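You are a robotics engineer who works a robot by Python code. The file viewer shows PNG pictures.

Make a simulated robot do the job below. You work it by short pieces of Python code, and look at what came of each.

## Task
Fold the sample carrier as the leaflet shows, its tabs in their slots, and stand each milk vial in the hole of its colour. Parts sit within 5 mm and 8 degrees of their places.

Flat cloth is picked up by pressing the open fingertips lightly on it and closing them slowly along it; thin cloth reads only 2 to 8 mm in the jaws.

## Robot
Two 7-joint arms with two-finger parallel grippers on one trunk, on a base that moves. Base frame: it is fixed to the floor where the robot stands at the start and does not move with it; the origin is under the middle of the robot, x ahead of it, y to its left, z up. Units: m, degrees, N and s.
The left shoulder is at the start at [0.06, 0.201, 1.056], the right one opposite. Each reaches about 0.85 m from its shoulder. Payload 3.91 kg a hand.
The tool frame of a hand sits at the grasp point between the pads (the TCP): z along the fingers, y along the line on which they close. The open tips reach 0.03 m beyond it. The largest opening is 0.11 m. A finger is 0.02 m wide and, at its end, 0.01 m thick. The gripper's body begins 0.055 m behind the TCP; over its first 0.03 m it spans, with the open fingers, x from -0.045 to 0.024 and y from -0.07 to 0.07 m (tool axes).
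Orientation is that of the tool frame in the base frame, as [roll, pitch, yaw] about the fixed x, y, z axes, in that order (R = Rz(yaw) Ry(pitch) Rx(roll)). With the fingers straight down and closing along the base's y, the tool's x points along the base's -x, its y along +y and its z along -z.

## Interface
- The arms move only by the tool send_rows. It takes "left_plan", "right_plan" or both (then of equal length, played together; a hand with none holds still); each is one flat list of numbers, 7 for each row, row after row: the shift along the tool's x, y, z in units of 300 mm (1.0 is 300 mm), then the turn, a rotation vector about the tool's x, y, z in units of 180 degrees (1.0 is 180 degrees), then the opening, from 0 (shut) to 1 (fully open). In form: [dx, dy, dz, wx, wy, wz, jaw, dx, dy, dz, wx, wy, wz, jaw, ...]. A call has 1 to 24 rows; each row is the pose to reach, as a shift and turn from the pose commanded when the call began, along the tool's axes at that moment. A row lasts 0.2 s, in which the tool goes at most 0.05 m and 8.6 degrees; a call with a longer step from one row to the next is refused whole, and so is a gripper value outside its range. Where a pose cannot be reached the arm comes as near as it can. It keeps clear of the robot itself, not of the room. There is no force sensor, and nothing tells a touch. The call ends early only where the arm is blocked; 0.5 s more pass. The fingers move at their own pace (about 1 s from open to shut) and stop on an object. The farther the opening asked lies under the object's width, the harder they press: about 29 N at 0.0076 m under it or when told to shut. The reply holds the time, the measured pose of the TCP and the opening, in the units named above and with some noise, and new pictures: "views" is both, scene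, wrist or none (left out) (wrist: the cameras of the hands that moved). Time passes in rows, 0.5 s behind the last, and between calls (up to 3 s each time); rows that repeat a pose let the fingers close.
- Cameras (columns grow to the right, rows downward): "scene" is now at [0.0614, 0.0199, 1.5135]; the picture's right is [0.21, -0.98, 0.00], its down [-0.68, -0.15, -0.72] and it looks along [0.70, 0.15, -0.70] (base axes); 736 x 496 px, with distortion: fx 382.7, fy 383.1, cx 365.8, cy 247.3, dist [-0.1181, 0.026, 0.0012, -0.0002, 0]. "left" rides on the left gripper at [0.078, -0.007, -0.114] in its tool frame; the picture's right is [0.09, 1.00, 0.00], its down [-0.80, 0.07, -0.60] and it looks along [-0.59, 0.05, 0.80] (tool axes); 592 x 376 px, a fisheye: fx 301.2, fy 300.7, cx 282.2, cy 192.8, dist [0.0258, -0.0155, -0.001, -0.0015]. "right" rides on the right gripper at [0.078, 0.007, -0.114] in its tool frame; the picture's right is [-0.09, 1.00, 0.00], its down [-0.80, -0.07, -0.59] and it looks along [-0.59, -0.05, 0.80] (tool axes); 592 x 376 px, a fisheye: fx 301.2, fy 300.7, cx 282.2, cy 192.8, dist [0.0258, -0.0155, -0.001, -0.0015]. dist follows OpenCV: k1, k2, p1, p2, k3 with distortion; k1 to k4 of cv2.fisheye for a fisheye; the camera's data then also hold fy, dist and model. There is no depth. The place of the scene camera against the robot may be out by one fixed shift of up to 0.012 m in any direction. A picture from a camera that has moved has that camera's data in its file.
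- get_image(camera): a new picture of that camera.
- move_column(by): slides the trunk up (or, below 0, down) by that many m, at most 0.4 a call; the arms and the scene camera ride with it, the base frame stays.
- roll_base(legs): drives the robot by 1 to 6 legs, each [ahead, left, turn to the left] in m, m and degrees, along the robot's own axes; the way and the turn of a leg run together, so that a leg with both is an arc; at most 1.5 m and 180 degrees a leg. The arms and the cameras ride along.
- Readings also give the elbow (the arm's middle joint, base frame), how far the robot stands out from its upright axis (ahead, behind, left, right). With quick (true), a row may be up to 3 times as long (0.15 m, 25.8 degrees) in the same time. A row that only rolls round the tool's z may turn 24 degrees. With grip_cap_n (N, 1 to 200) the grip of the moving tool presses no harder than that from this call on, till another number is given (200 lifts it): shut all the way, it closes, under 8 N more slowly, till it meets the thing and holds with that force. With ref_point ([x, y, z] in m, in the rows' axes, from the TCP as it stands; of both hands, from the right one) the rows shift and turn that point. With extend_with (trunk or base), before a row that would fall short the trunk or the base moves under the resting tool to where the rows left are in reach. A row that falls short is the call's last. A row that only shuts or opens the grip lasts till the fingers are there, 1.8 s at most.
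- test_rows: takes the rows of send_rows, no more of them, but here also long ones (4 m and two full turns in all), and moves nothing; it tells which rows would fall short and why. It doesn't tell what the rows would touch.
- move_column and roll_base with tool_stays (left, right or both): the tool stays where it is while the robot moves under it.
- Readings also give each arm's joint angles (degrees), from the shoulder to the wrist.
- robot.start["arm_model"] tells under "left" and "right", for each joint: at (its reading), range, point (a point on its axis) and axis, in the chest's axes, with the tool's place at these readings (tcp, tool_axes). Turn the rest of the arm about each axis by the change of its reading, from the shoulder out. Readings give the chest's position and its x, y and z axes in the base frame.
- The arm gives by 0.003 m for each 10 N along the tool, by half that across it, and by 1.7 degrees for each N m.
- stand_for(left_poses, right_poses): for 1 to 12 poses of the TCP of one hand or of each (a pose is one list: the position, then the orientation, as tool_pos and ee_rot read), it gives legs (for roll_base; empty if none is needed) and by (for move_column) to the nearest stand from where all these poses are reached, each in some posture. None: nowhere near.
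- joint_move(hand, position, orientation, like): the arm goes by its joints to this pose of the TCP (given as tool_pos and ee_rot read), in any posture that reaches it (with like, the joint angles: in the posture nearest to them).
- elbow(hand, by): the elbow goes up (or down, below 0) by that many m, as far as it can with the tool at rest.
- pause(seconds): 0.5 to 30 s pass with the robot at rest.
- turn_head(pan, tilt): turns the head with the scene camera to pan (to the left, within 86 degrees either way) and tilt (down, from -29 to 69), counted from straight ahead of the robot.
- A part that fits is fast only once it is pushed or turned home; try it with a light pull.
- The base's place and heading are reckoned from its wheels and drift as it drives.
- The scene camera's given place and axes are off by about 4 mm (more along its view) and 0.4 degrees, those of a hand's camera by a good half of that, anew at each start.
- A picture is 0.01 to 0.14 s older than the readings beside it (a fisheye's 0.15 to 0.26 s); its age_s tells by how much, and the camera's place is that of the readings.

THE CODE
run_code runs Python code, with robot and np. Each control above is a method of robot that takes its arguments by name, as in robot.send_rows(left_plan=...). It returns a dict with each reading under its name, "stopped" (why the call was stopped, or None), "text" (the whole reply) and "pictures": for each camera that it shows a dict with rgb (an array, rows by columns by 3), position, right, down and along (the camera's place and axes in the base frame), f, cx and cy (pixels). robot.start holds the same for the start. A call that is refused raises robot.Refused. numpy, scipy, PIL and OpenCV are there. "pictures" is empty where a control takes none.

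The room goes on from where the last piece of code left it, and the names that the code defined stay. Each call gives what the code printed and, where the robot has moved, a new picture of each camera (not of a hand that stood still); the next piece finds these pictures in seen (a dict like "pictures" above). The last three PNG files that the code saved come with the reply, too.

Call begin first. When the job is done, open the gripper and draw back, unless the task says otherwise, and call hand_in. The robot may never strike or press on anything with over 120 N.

Request:
begin()

```text
The code runs in /workdir/runs/start0.
clock: 0.0
left_tool_pos: [0.3703, 0.2486, 1.1102]
left_ee_rot: [-180.0, -0.1, -180.0]
left_opening: 0.1103
left_joint angles: [-7.2, 1.7, 1.2, 102.8, -20.2, 79.2, 12.9]
left_elbow: [0.071, 0.3153, 1.3711]
right_tool_pos: [0.3695, -0.0741, 1.1849]
right_ee_rot: [-179.9, -0.1, -180.0]
right_opening: 0.1098
right_joint angles: [-29.3, 13.7, 9.7, 87.0, -17.8, 92.3, 40.2]
right_elbow: [0.131, -0.278, 1.3784]
trunk travel left (down, up): [-0.5, 0.09]
robot x, y, heading: [0.0006, -0.0004, -0.0]
stands out: [0.422, 0.287, 0.384, 0.353]
chest position: [0.0014, 0.0008, 1.0563]
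chest axes: [[1.0, 0.0, -0.0012], [0.0, 1.0, -0.0004], [0.0012, 0.0004, 1.0]]
head pan, tilt: [12.2, 44.0]
at 0 s; pictures: scene, right, left
```

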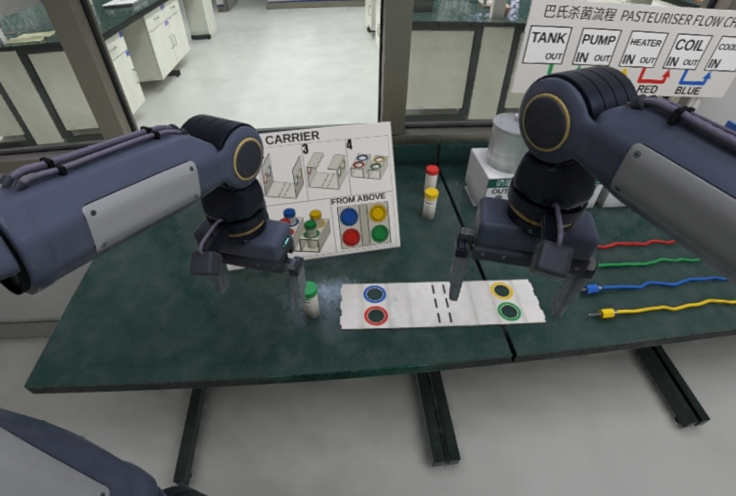

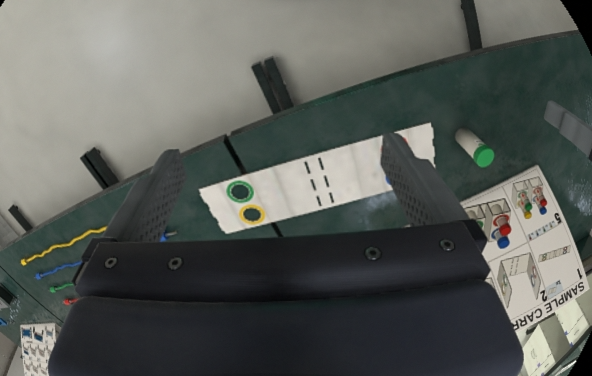

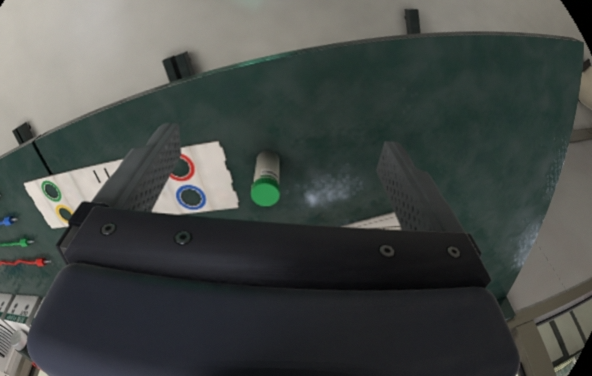

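```python
import numpy as np, cv2, json
from PIL import Image
s=robot.start
for k,v in s.items():
    if k=='pictures':
        for c,p in v.items():
            print(c,{kk:(vv if kk!='rgb' else vv.shape) for kk,vv in p.items()})
    else: print(k,v)
im=s['pictures']['scene']['rgb']
Image.fromarray(im[100:360,200:580]).resize((380*4,260*4),Image.LANCZOS).save('a.png')
print([m for m in dir(robot) if not m.startswith('_')])
```

```text
stopped None
text clock: 0.0
left_tool_pos: [0.3703, 0.2486, 1.1102]
left_ee_rot: [-180.0, -0.1, -180.0]
left_opening: 0.1103
left_joint angles: [-7.2, 1.7, 1.2, 102.8, -20.2, 79.2, 12.9]
left_elbow: [0.071, 0.3153, 1.3711]
right_tool_pos: [0.3695, -0.0741, 1.1849]
right_ee_rot: [-179.9, -0.1, -180.0]
right_opening: 0.1098
right_joint angles: [-29.3, 13.7, 9.7, 87.0, -17.8, 92.3, 40.2]
right_elbow: [0.131, -0.278, 1.3784]
trunk travel left (down, up): [-0.5, 0.09]
robot x, y, heading: [0.0006, -0.0004, -0.0]
stands out: [0.422, 0.287, 0.384, 0.353]
chest position: [0.0014, 0.0008, 1.0563]
chest axes: [[1.0, 0.0, -0.0012], [0.0, 1.0, -0.0004], [0.0012, 0.0004, 1.0]]
head pan, tilt: [12.2, 44.0]
clock 0.0
left_tool_pos [0.3703, 0.2486, 1.1102]
left_ee_rot [-180.0, -0.1, -180.0]
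left_opening 0.1103
left_joint angles [-7.2, 1.7, 1.2, 102.8, -20.2, 79.2, 12.9]
left_elbow [0.071, 0.3153, 1.3711]
right_tool_pos [0.3695, -0.0741, 1.1849]
right_ee_rot [-179.9, -0.1, -180.0]
right_opening 0.1098
right_joint angles [-29.3, 13.7, 9.7, 87.0, -17.8, 92.3, 40.2]
right_elbow [0.131, -0.278, 1.3784]
trunk travel left (down, up) [-0.5, 0.09]
robot x, y, heading [0.0006, -0.0004, -0.0]
stands out [0.422, 0.287, 0.384, 0.353]
chest position [0.0014, 0.0008, 1.0563]
chest axes [[1.0, 0.0, -0.0012], [0.0, 1.0, -0.0004], [0.0012, 0.0004, 1.0]]
head pan, tilt [12.2, 44.0]
scene {'position': array([0.0614, 0.0199, 1.5135]), 'right': array([ 2.113e-01, -9.774e-01,  1.000e-04]), 'down': array([-0.6803, -0.1471, -0.7181]), 'along': array([ 0.7019,  0.1516, -0.696 ]), 'f': 382.7, 'cx': 365.8, 'cy': 247.3, 'fy': 383.1, 'dist': array([-0.1181,  0.026 ,  0.0012, -0.0002,  0.    ]), 'model': 'radial', 'age_s': 0.043, 'rgb': (496, 736, 3)}
right {'position': array([ 0.2913, -0.0685,  1.2993]), 'right': array([8.780e-02, 9.961e-01, 2.000e-04]), 'down': array([ 0.8024, -0.0709,  0.5926]), 'along': array([ 0.5903, -0.0519, -0.8055]), 'f': 301.2, 'cx': 282.2, 'cy': 192.8, 'fy': 300.7, 'dist': array([ 0.0258, -0.0155, -0.001 , -0.0015]), 'model': 'fisheye', 'age_s': 0.169, 'rgb': (376, 592, 3)}
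left {'position': array([0.2916, 0.2415, 1.2234]), 'right': array([-8.780e-02,  9.961e-01, -9.000e-04]), 'down': array([0.8008, 0.0711, 0.5947]), 'along': array([ 0.5924,  0.0514, -0.804 ]), 'f': 301.2, 'cx': 282.2, 'cy': 192.8, 'fy': 300.7, 'dist': array([ 0.0258, -0.0155, -0.001 , -0.0015]), 'model': 'fisheye', 'age_s': 0.258, 'rgb': (376, 592, 3)}
arm_model {'left': {'at': [-7.21, 1.75, 1.21, 102.79, -20.24, 79.2, 12.9], 'range': [[-129.0, 129.0], [-84.0, 118.0], [-147.0, 147.0], [2.0, 152.0], [-164.0, 164.0], [-115.0, 115.0], [-172.0, 172.0]], 'point': [[0.0589, 0.1459, -0.1508], [0.0587, 0.201, 0.0004], [0.0616, 0.2354, 0.0957], [0.0685, 0.3156, 0.3182], [0.1641, 0.2937, 0.2997], [0.3673, 0.2471, 0.2602], [0.3675, 0.2472, 0.1902]], 'axis': [[-0.0012, 0.3426, 0.9395], [0.1259, 0.9321, -0.3397], [-0.0291, -0.3388, -0.9404], [0.1468, 0.9291, -0.3393], [-0.9578, 0.2193, 0.186], [0.2233, 0.9748, 0.0006], [-0.0015, -0.0003, 1.0]], 'slides': [False, False, False, False, False, False, False], 'tcp': [0.3677, 0.2472, 0.0552], 'tool_axes': [[-1.0, 0.0, -0.0015], [0.0, 1.0, 0.0003], [0.0015, 0.0003, -1.0]]}, 'right': {'at': [-29.26, 13.7, 9.66, 87.03, -17.77, 92.32, 40.19], 'range': [[-129.0, 129.0], [-84.0, 118.0], [-147.0, 147.0], [2.0, 152.0], [-164.0, 164.0], [-115.0, 115.0], [-172.0, 172.0]], 'point': [[0.0589, -0.1465, -0.1509], [0.0587, -0.2018, 0.0002], [0.0795, -0.2246, 0.0968], [0.1281, -0.2777, 0.3222], [0.2044, -0.2134, 0.3264], [0.3663, -0.0766, 0.3352], [0.3664, -0.0765, 0.2652]], 'axis': [[0.0012, 0.3432, -0.9393], [-0.4891, 0.8194, 0.2988], [0.2055, -0.2247, 0.9525], [-0.6244, 0.7194, 0.3044], [0.7633, 0.6447, 0.0419], [-0.6453, 0.7639, -0.0006], [0.0014, 0.0004, -1.0]], 'slides': [False, False, False, False, False, False, False], 'tcp': [0.3666, -0.0765, 0.1302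], 'tool_axes': [[-1.0, 0.0001, -0.0014], [0.0001, 1.0, 0.0004], [0.0014, 0.0004, -1.0]]}}
['Refused', 'start']
at 0 s; pictures: a.png
```

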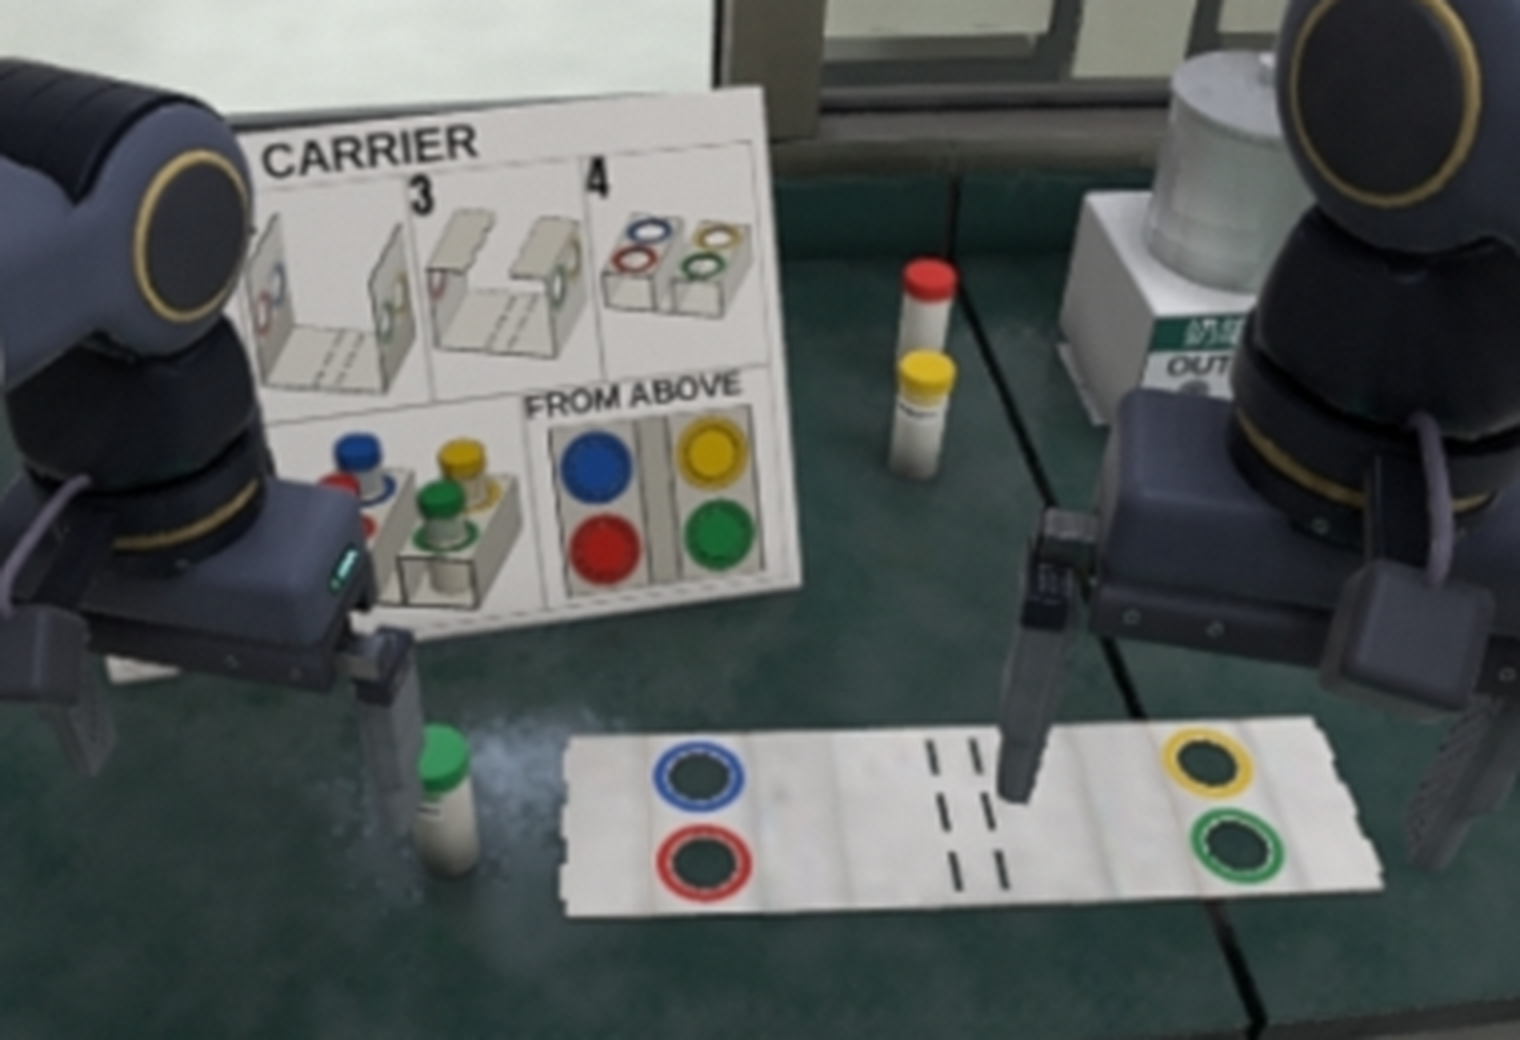

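```python
import numpy as np, cv2
from PIL import Image, ImageDraw
from scipy.spatial.transform import Rotation as Rot, Slerp
from scipy.optimize import least_squares
np.set_printoptions(precision=4,suppress=True,linewidth=160)
def RPY(r): return Rot.from_euler('xyz',r,degrees=True).as_matrix()
def toRPY(R): return Rot.from_matrix(R).as_euler('xyz',degrees=True)
def camR(p): return np.array([p['right'],p['down'],p['along']])
def K(p): return np.array([[p['f'],0,p['cx']],[0,p.get('fy',p['f']),p['cy']],[0,0,1]],float)
def ray(p,uv):
    uv=np.array(uv,float).reshape(-1,1,2)
    if p['model']=='fisheye': n=cv2.fisheye.undistortPoints(uv,K(p),np.array(p['dist'],float).reshape(4,1))
    else: n=cv2.undistortPointsIter(uv,K(p),np.array(p['dist'],float),None,None,(3,50,1e-9))
    n=n.reshape(-1,2); d=np.c_[n,np.ones(len(n))]@camR(p)
    d/=np.linalg.norm(d,axis=1)[:,None]
    return d
def proj(p,X):
    X=np.array(X,float).reshape(-1,3); c=(X-p['position'])@camR(p).T
    if p['model']=='fisheye':
        r=np.hypot(c[:,0],c[:,1]); th=np.arctan2(r,c[:,2]); k=p['dist']
        td=th*(1+k[0]*th**2+k[1]*th**4+k[2]*th**6+k[3]*th**8); s=td/np.maximum(r,1e-12)
        return np.c_[p['f']*c[:,0]*s+p['cx'],p['fy']*c[:,1]*s+p['cy']]
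    uv,_=cv2.projectPoints(c,np.zeros(3),np.zeros(3),K(p),np.array(p['dist'],float))
    return uv.reshape(-1,2)
def onz(p,uv,z):
    d=ray(p,uv); t=(z-p['position'][2])/d[:,2]; return p['position']+d*t[:,None]
def tri(obs):
    A=np.zeros((3,3));b=np.zeros(3)
    for p,uv in obs:
        d=ray(p,uv)[0];M=np.eye(3)-np.outer(d,d);A+=M;b+=M@p['position']
    X=np.linalg.solve(A,b)
    return X,[np.round(proj(p,X)[0]-uv,1) for p,uv in obs]
def crop(p,box,sc,name,grid=0):
    im=p['rgb'] if isinstance(p,dict) else p
    x0,y0,x1,y1=box
    I=Image.fromarray(im[y0:y1,x0:x1]).resize((int((x1-x0)*sc),int((y1-y0)*sc)),Image.BICUBIC)
    if grid:
        d=ImageDraw.Draw(I)
        for x in range((x0//grid+1)*grid,x1,grid):
            X=(x-x0+.5)*sc; d.line([(X,0),(X,8)],fill=(255,255,0)); d.text((X+2,8),str(x),fill=(255,255,0))
        for y in range((y0//grid+1)*grid,y1,grid):
            Y=(y-y0+.5)*sc; d.line([(0,Y),(8,Y)],fill=(255,255,0)); d.text((10,Y-4),str(y),fill=(255,255,0))
    I.save(name); return I
P0=s['pictures']
for nm,obs in {'blue':[(P0['scene'],(374.5,294)),(P0['left'],(191,197))],
 'green':[(P0['scene'],(509.5,311.5)),(P0['right'],(239.5,191)),(P0['left'],(51,191))],
 'yellow':[(P0['scene'],(502,290.5)),(P0['right'],(251,214))],
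 'gcap':[(P0['scene'],(310,288)),(P0['right'],(484,157)),(P0['left'],(265,194))]}.items():
    print(nm,tri(obs))
```

```text
blue (array([0.5991, 0.116 , 0.837 ]), [array([-0. ,  0.2]), array([-0. ,  0.3])])
green (array([ 0.6084, -0.1799,  0.8448]), [array([-1.3, -1.1]), array([-1.9, -2. ]), array([0.1, 1. ])])
yellow (array([ 0.6641, -0.1653,  0.8485]), [array([-0.9, -1.5]), array([-1.3, -1.5])])
gcap (array([0.5163, 0.237 , 0.9277]), [array([-2.5, -0.9]), array([-1.9, -2. ]), array([-2.2,  1.9])])
at 0 s; pictures: none, as the robot has not moved
```

```python
last=dict(s)
cmd={h:[np.array(s[h+'_tool_pos']),RPY(s[h+'_ee_rot']),1.0] for h in('left','right')}
def meas(h): return np.array(last[h+'_tool_pos']),RPY(last[h+'_ee_rot'])
def sync(h):
    p,R=meas(h); cmd[h][0]=p; cmd[h][1]=R
def show(r=None):
    r=r or last
    for h in('left','right'):
        if h+'_tool_pos' in r: print(h,r[h+'_tool_pos'],r[h+'_ee_rot'],'open',r[h+'_opening'],'err',np.round((np.array(r[h+'_tool_pos'])-cmd[h][0])*1000,1),'q',r.get(h+'_joint angles'))
    print('t',r.get('clock'),'stopped',r.get('stopped'))
def upd(r):
    global last
    last=dict(last); last.update(r); return r
def mkrows(h,poses):
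    p0,R0,_=cmd[h]; out=[]
    for p,R,j in poses:
        out+=list(R0.T@(np.array(p)-p0)/0.3)+list(Rot.from_matrix(R0.T@R).as_rotvec()/np.pi)+[float(j)]
    return [float(x) for x in out]
def interp(a,b,n):
    sl=Slerp([0,1],Rot.from_matrix([a[1],b[1]]))
    return [(np.array(a[0])+(np.array(b[0])-np.array(a[0]))*t,sl(t).as_matrix(),b[2]) for t in np.arange(1,n+1)/n]
def nsteps(a,b,v=0.04,w=7.5):
    return max(1,int(np.ceil(max(np.linalg.norm(np.array(a[0])-np.array(b[0]))/v,np.degrees(Rot.from_matrix(a[1].T@b[1]).magnitude())/w)-1e-9)))
def play(L=None,R=None,views='none',**kw):
    seqs={h:list(q) for h,q in(('left',L),('right',R)) if q}
    n=max(len(q) for q in seqs.values())
    for q in seqs.values():
        while len(q)<n: q.append(q[-1])
    for i in range(0,n,24):
        args={h+'_plan':mkrows(h,q[i:i+24]) for h,q in seqs.items()}
        v=views if i+24>=n else 'none'
        if v!='none': args['views']=v
        r=upd(robot.send_rows(**args,**kw))
        for h,q in seqs.items():
            e=q[i:i+24][-1]; cmd[h]=[np.array(e[0],float),np.array(e[1]),e[2]]
        if r['stopped']:
            print('STOPPED',r['stopped']); print(r['text'])
            for h in seqs: sync(h)
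            return r
    return r
def tgt(h,p=None,R=None,j=None,d=None):
    c=cmd[h]
    P=np.array(c[0] if p is None else p,float)
    if d is not None: P=P+np.array(d)
    return (P,c[1] if R is None else R,c[2] if j is None else j)
def path(h,wps,v=0.04,w=7.5):
    a=cmd[h];out=[]
    for b in wps:
        out+=interp(a,b,nsteps(a,b,v,w)); a=b
    return out
def go(h,p=None,R=None,j=None,d=None,v=0.04,w=7.5,**kw):
    q=path(h,[tgt(h,p,R,j,d)],v,w)
    return play(**{('L' if h=='left' else 'R'):q},**kw)
def go2(tl,tr,v=0.04,w=7.5,**kw):
    n=max(nsteps(cmd['left'],tl,v,w),nsteps(cmd['right'],tr,v,w))
    return play(interp(cmd['left'],tl,n),interp(cmd['right'],tr,n),**kw)
def test(h,poses):
    r=robot.test_rows(**{h+'_plan':mkrows(h,poses)}); return r['text']
def pic(c):
    r=robot.get_image(camera=c); upd({k:v for k,v in r.items() if k!='pictures'}); return r['pictures'][c]
DOWN=RPY([180,0,180])
def Rz(a): return Rot.from_euler('z',a,degrees=True).as_matrix()
def Rx(a): return Rot.from_euler('x',a,degrees=True).as_matrix()
def Ry(a): return Rot.from_euler('y',a,degrees=True).as_matrix()
tl=tgt('left',[0.28,0.45,1.12],DOWN); tr=tgt('right',[0.30,-0.38,1.15],DOWN)
print(test('left',[tl])); print(test('right',[tr]))
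```

```text
every row is in reach
every row is in reach
at 0 s; pictures: scene
```

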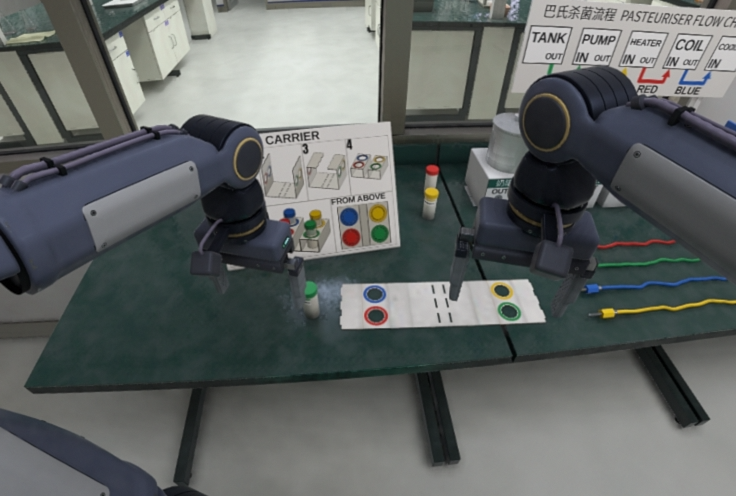

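```python
r=go2(tl,tr,views='both'); show()
S1=r['pictures']['scene']
crop(S1,(190,110,420,280),6,'a.png')
```

```text
left [0.2804, 0.4497, 1.1201] [-179.9, -0.1, -180.0] open 0.1103 err [ 0.4 -0.3  0.1] q [8.4, -9.4, -20.2, 97.9, -20.9, 81.6, -27.3]
right [0.2994, -0.3823, 1.1493] [-179.9, -0.1, -180.0] open 0.1098 err [-0.6 -2.3 -0.7] q [-5.1, -11.5, -16.8, 98.7, -22.9, 88.2, -11.6]
t 2.2 stopped None
at 2 s; pictures: scene, right, left, a.png
```

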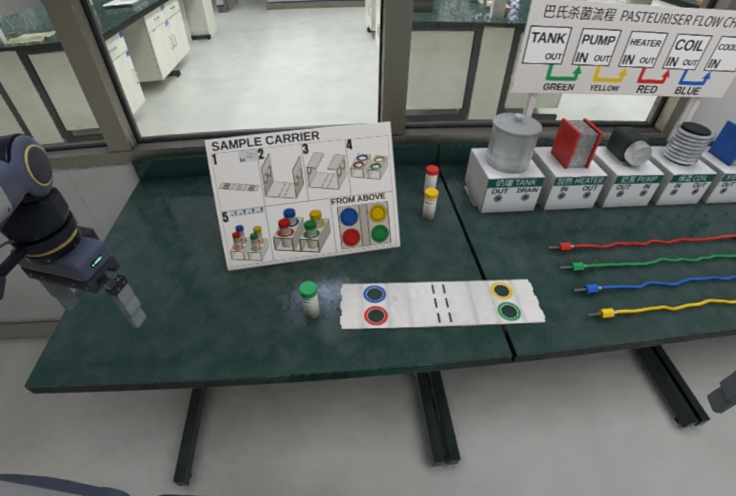

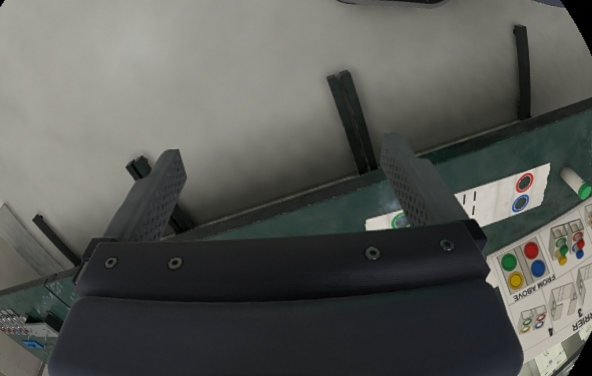

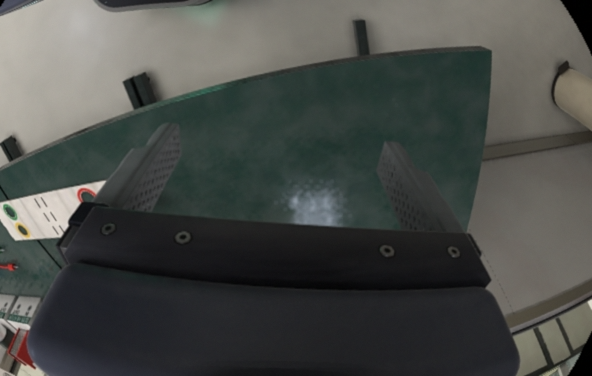

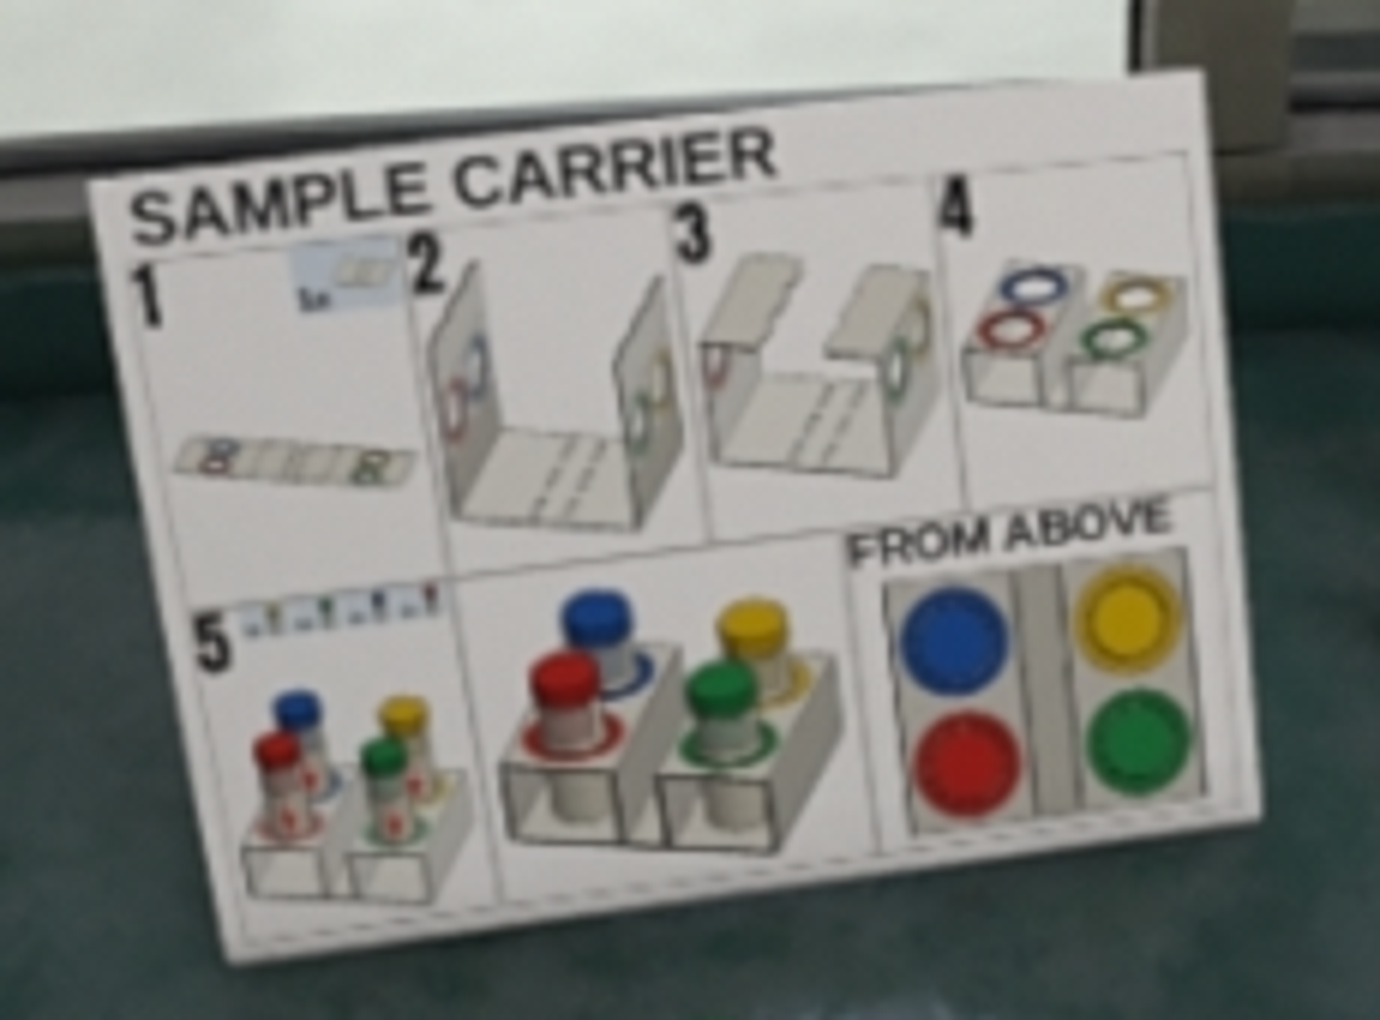

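```python
crop(S1,(290,265,560,345),5.5,'a.png',grid=10)
crop(S1,(380,140,736,330),4,'b.png',grid=20)
ZT=0.84
for nm,uv in {'edgeL':(27,388),'edgeM':(300,378),'edge2':(515,357),'edgeR':(735,330),'bl1':(341.5,284),'bl2':(341,329),'bl3':(528,279),'bl4':(546,322),'green':(312,314),'yellow':(428,216),'leafL':(228,270),'leafR':(400,246),'back':(420,165),'backL':(140,180),'foot':(447,462),'footL':(183,483)}.items():
    print(nm,onz(S1,uv,ZT if 'foot' not in nm else 0.03))
```

```text
edgeL [[0.2097 0.7374 0.84  ]]
edgeM [[0.367  0.2132 0.84  ]]
edge2 [[ 0.4967 -0.1908  0.84  ]]
edgeR [[ 0.6562 -0.7083  0.84  ]]
bl1 [[0.6101 0.1956 0.84  ]]
bl2 [[0.4909 0.1654 0.84  ]]
bl3 [[ 0.7166 -0.2337  0.84  ]]
bl4 [[ 0.5967 -0.2632  0.84  ]]
green [[0.5145 0.2362 0.84  ]]
yellow [[0.8993 0.0241 0.84  ]]
leafL [[0.5933 0.4759 0.84  ]]
leafR [[0.7637 0.0825 0.84  ]]
back [[1.1584 0.0744 0.84  ]]
backL [[0.8947 0.9558 0.84  ]]
foot [[ 0.5292 -0.1804  0.03  ]]
footL [[0.2457 0.7247 0.03  ]]
at 2 s; pictures: a.png, b.png
```

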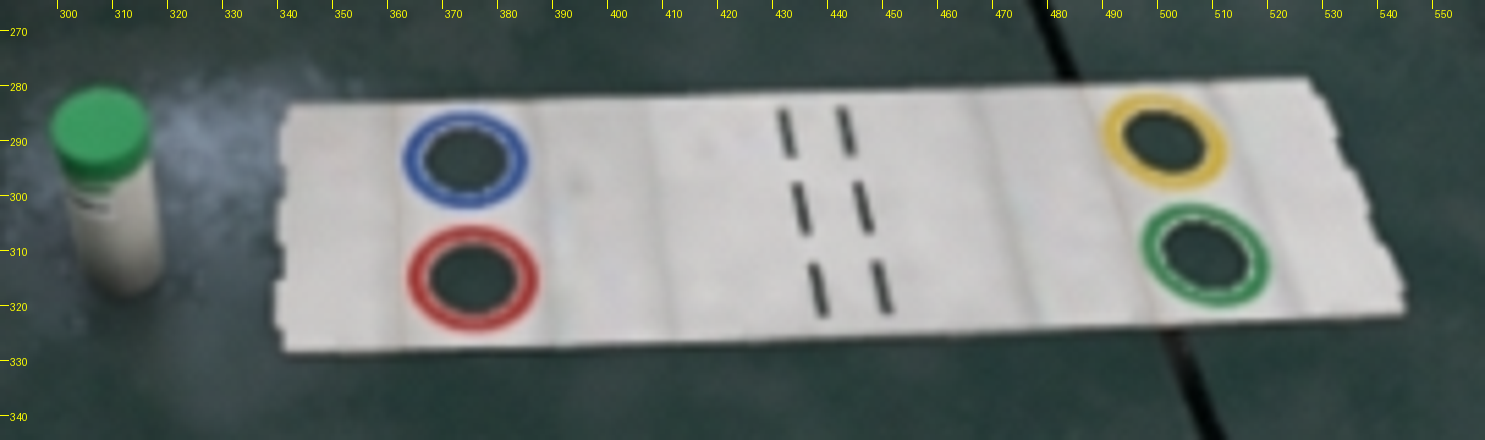

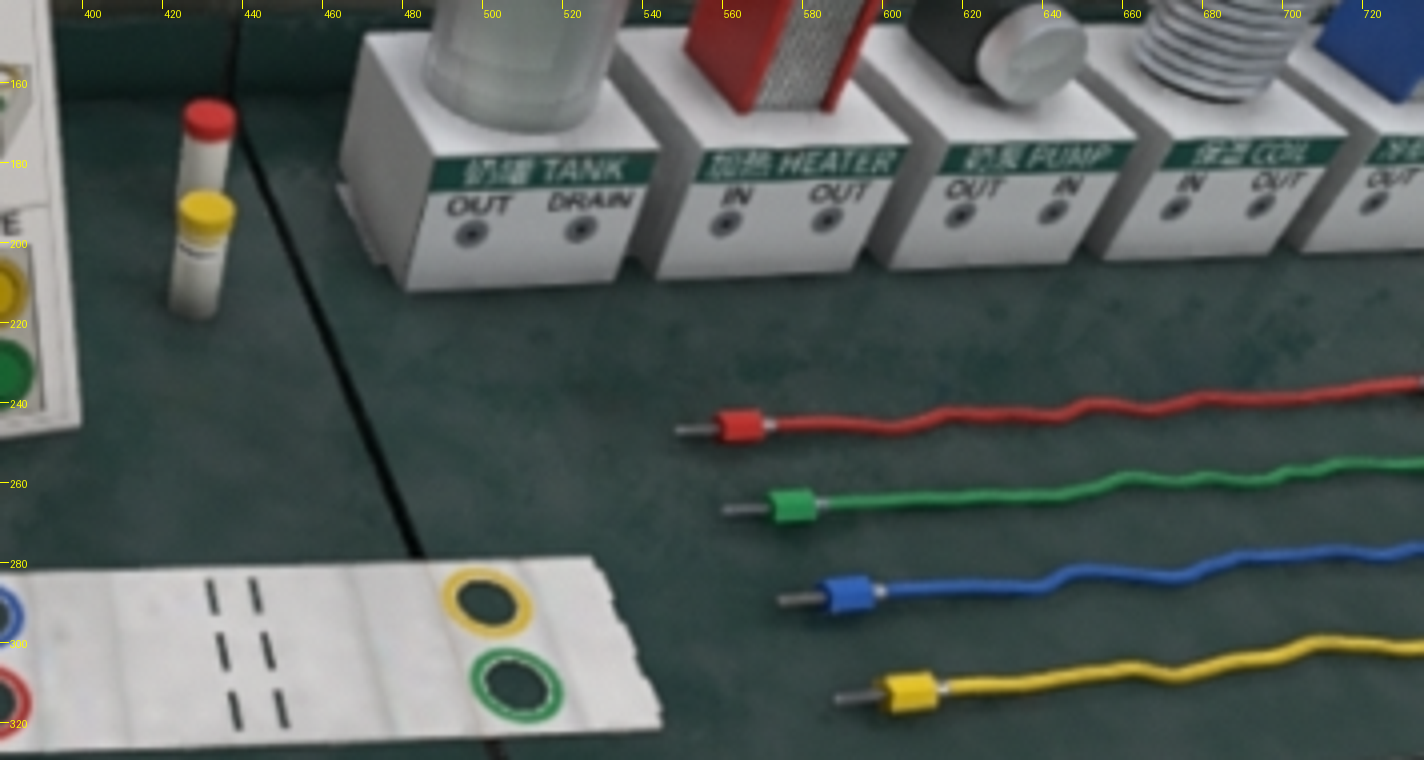

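```python
print(last['stands out'])
r=upd(robot.turn_head(pan=0,tilt=69)); Image.fromarray(r['pictures']['scene']['rgb']).save('a.png')
r=upd(robot.turn_head(pan=-45,tilt=40)); Image.fromarray(r['pictures']['scene']['rgb']).save('b.png')
r=upd(robot.turn_head(pan=55,tilt=35)); Image.fromarray(r['pictures']['scene']['rgb']).save('c.png')
r=upd(robot.turn_head(pan=5,tilt=40))
```

```text
[0.344, 0.287, 0.519, 0.453]
at 9 s; pictures: scene, a.png, b.png, c.png
```

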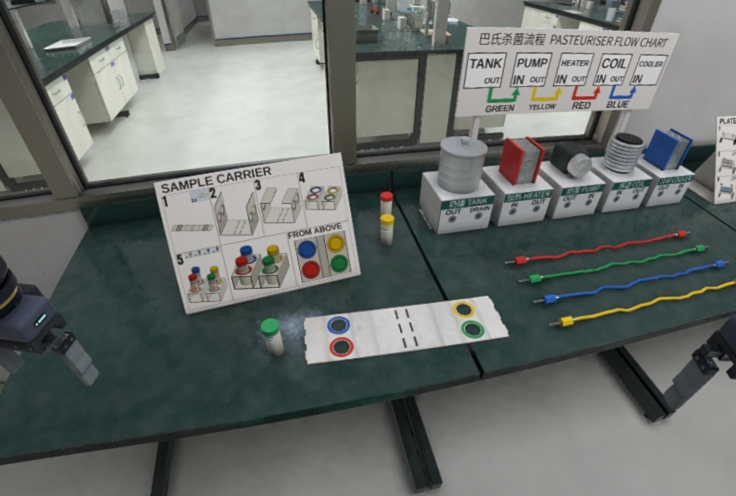

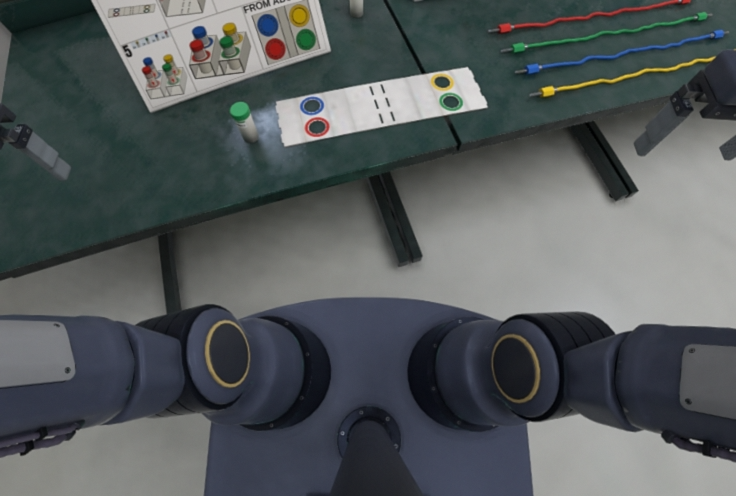

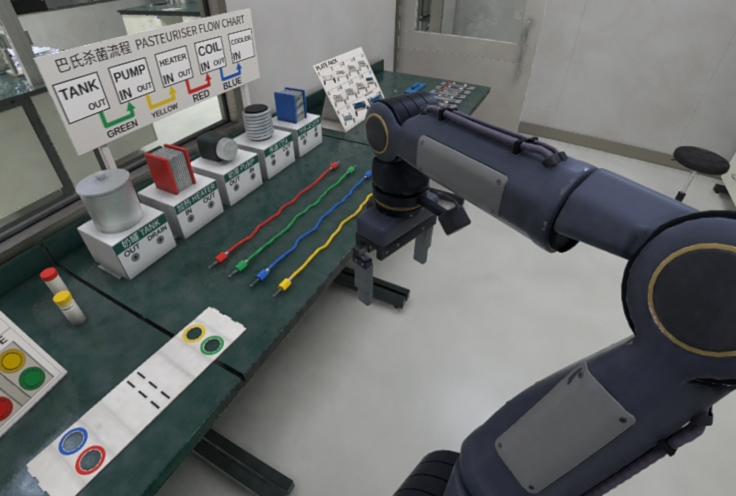

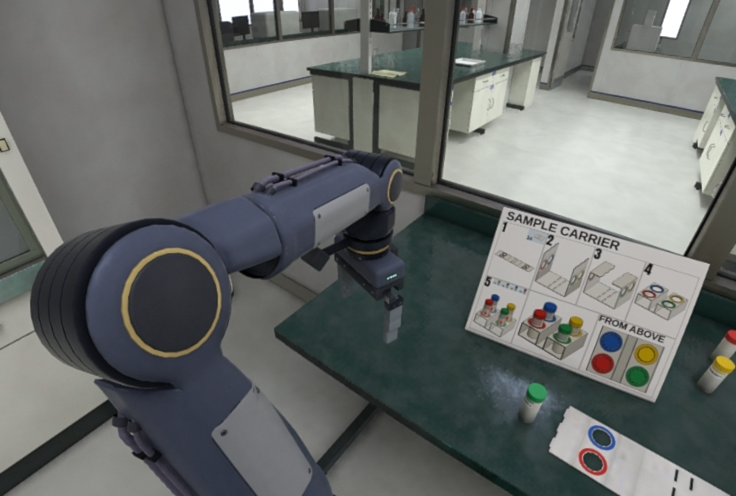

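```python
r=upd(robot.roll_base(legs=[[0,0,14.0],[0.0,-0.179,0],[0.105,0,0]]))
print(r['text'])
sync('left');sync('right')
r=upd(robot.turn_head(pan=0,tilt=48)); S2=r['pictures']['scene']
print({k:v for k,v in S2.items() if k!='rgb'})
```

```text
clock: 11.8
left_tool_pos: [0.3166, 0.3472, 1.1202]
left_ee_rot: [-180.0, -0.3, -166.1]
left_opening: 0.1103
left_joint angles: [8.4, -9.7, -20.1, 98.1, -21.1, 81.7, -27.2]
left_elbow: [0.0764, 0.1416, 1.3736]
right_tool_pos: [0.5353, -0.4547, 1.1489]
right_ee_rot: [-180.0, -0.4, -166.0]
right_opening: 0.1098
right_joint angles: [-5.1, -11.7, -16.7, 98.8, -23.0, 88.4, -11.5]
right_elbow: [0.2145, -0.4691, 1.3647]
trunk travel left (down, up): [-0.5, 0.09]
robot x, y, heading: [0.1475, -0.1559, 13.8]
stands out: [0.349, 0.287, 0.519, 0.453]
chest position: [0.1543, -0.1555, 1.0552]
chest axes: [[0.9707, 0.2402, -0.0055], [-0.2402, 0.9707, 0.0], [0.0053, 0.0014, 1.0]]
head pan, tilt: [5.1, 40.1]
{'position': array([ 0.205 , -0.1429,  1.5072]), 'right': array([ 0.2396, -0.9709,  0.0001]), 'down': array([-0.7228, -0.1785, -0.6676]), 'along': array([ 0.6482,  0.1599, -0.7445]), 'f': 382.7, 'cx': 365.8, 'cy': 247.3, 'fy': 383.1, 'dist': array([-0.1181,  0.026 ,  0.0012, -0.0002,  0.    ]), 'model': 'radial', 'age_s': 0.045}
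at 13 s; pictures: scene, right, left
```

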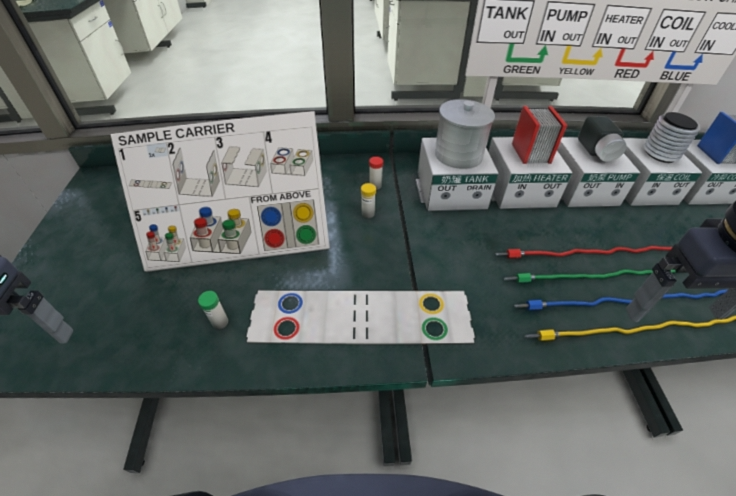

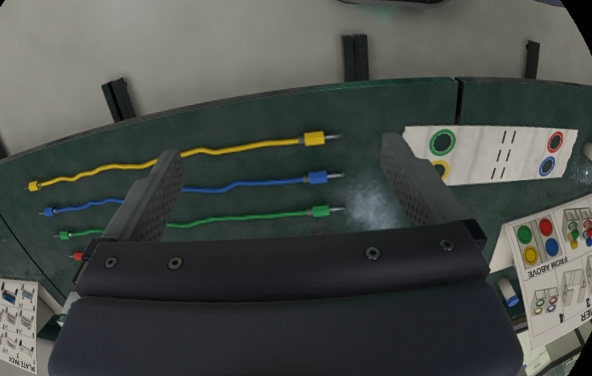

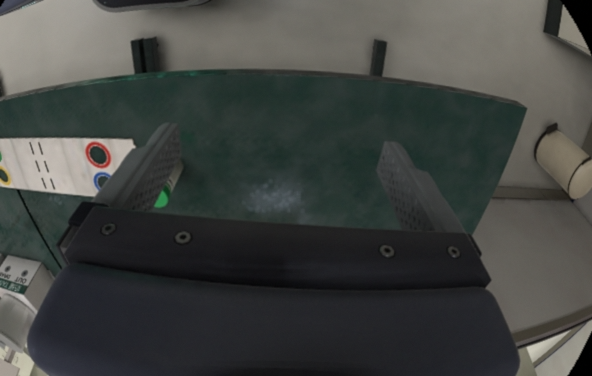

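```python
crop(S2,(190,275,490,355),5,'a.png',grid=10)
crop(seen['right'],(440,180,592,376),5,'b.png',grid=20)
cs=onz(S2,[(256,290.5),(248,342.5),(465,291),(474,342.5)],ZT); print(cs)
C0=cs.mean(0); dv=(cs[0]+cs[1]-cs[2]-cs[3]); hd=np.degrees(np.arctan2(-dv[0],dv[1])); print(C0,hd)
WR=Rz(hd); W0=C0.copy()
def W(x,y,z): return W0+WR@np.array([x,y,z],float)
def toW(p): return (np.array(p)-W0)@WR
def WD(R=np.eye(3)): return WR@R@DOWN
tl=tgt('left',W(-0.01,0.15,0.17),WD()); tr=tgt('right',W(-0.01,-0.15,0.17),WD())
print(test('left',[tl]),test('right',[tr]))
```

```text
[[ 0.6086  0.1996  0.84  ]
 [ 0.4902  0.1632  0.84  ]
 [ 0.715  -0.2361  0.84  ]
 [ 0.5957 -0.2629  0.84  ]]
[ 0.6024 -0.0341  0.84  ] 13.810729198178908
every row is in reach every row is in reach
at 13 s; pictures: scene, a.png, b.png
```

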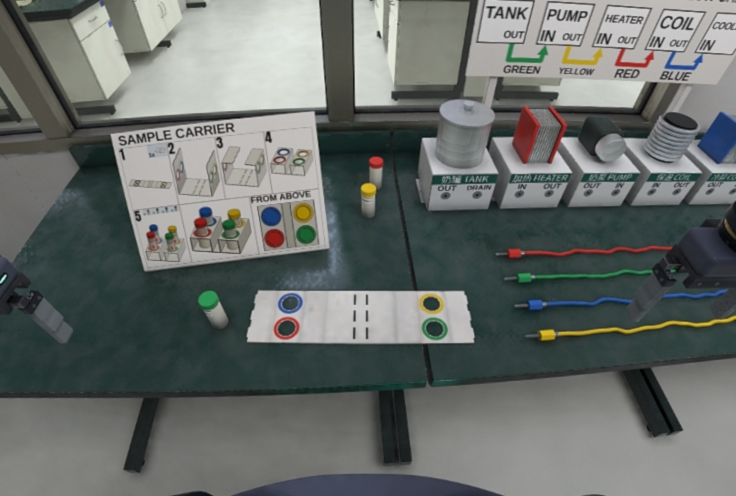

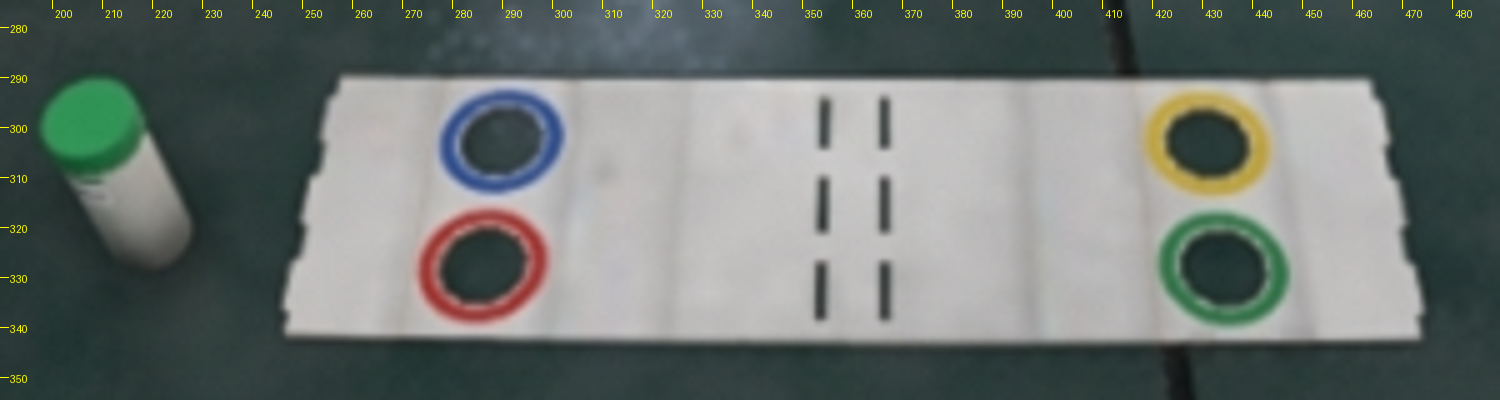

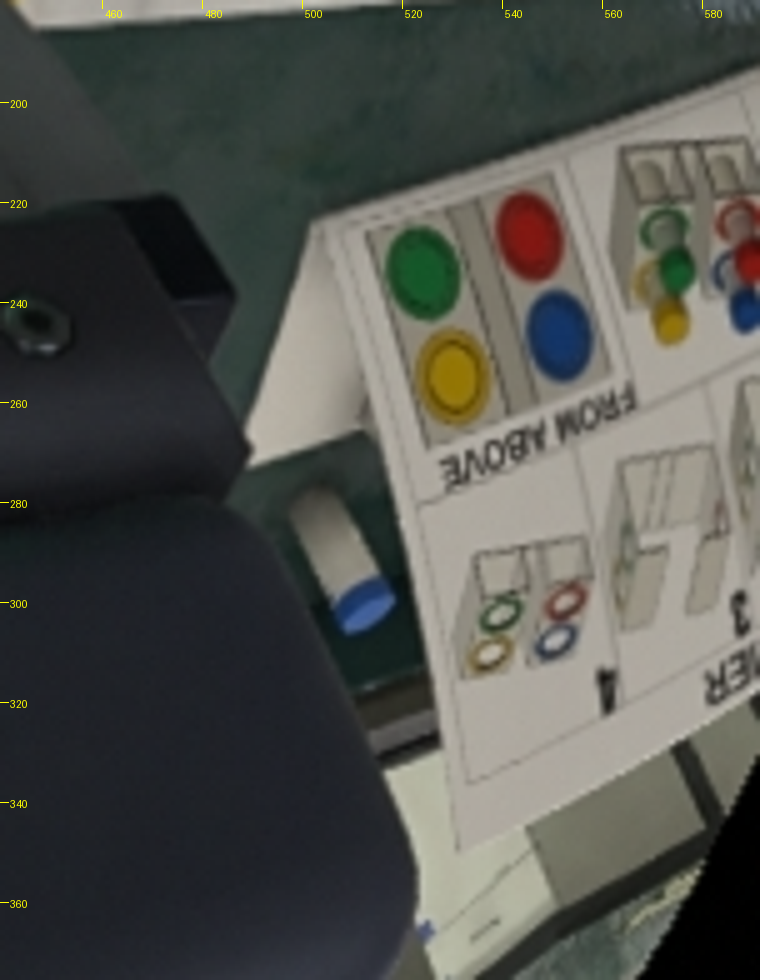

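```python
r=go2(tl,tr); show()
CAL={'left':[],'right':[]}
def snap2():
    robot.pause(seconds=0.5)
    out={h:pic(h) for h in('left','right')}
    for h in out: out[h]['tool']=meas(h)
    return out
a=snap2()
for h in a: CAL[h].append(a[h])
r=go2(tgt('left',W(-0.01,0.15,0.075)),tgt('right',W(-0.01,-0.15,0.075)))
a=snap2(); show()
for h in a: CAL[h].append(a[h])
crop(a['left'],(0,0,592,260),2.6,'a.png',grid=20); crop(a['right'],(0,0,592,260),2.6,'b.png',grid=20)
```

```text
left [0.5548, 0.1058, 1.0124] [180.0, -0.1, -166.1] open 0.1103 err [-2.1 -3.4  2.4] q [-13.3, 25.5, 0.6, 96.9, -22.0, 64.3, 24.7]
right [0.6257, -0.1835, 1.0124] [-179.8, 0.1, -166.1] open 0.1098 err [-2.8 -1.4  2.4] q [-18.7, 26.6, -3.5, 96.8, -20.2, 63.5, 25.7]
t 15.3 stopped None
left [0.5539, 0.105, 0.9169] [180.0, -0.1, -166.1] open 0.1103 err [-3.  -4.2  1.9] q [-10.9, 34.2, -2.0, 103.7, -25.3, 48.3, 27.2]
right [0.6258, -0.1855, 0.9169] [-179.8, 0.1, -166.0] open 0.1098 err [-2.7 -3.4  1.9] q [-15.6, 35.5, -5.7, 103.2, -22.8, 47.4, 27.3]
t 17.6 stopped None
at 18 s; pictures: scene, right, left, a.png, b.png
```

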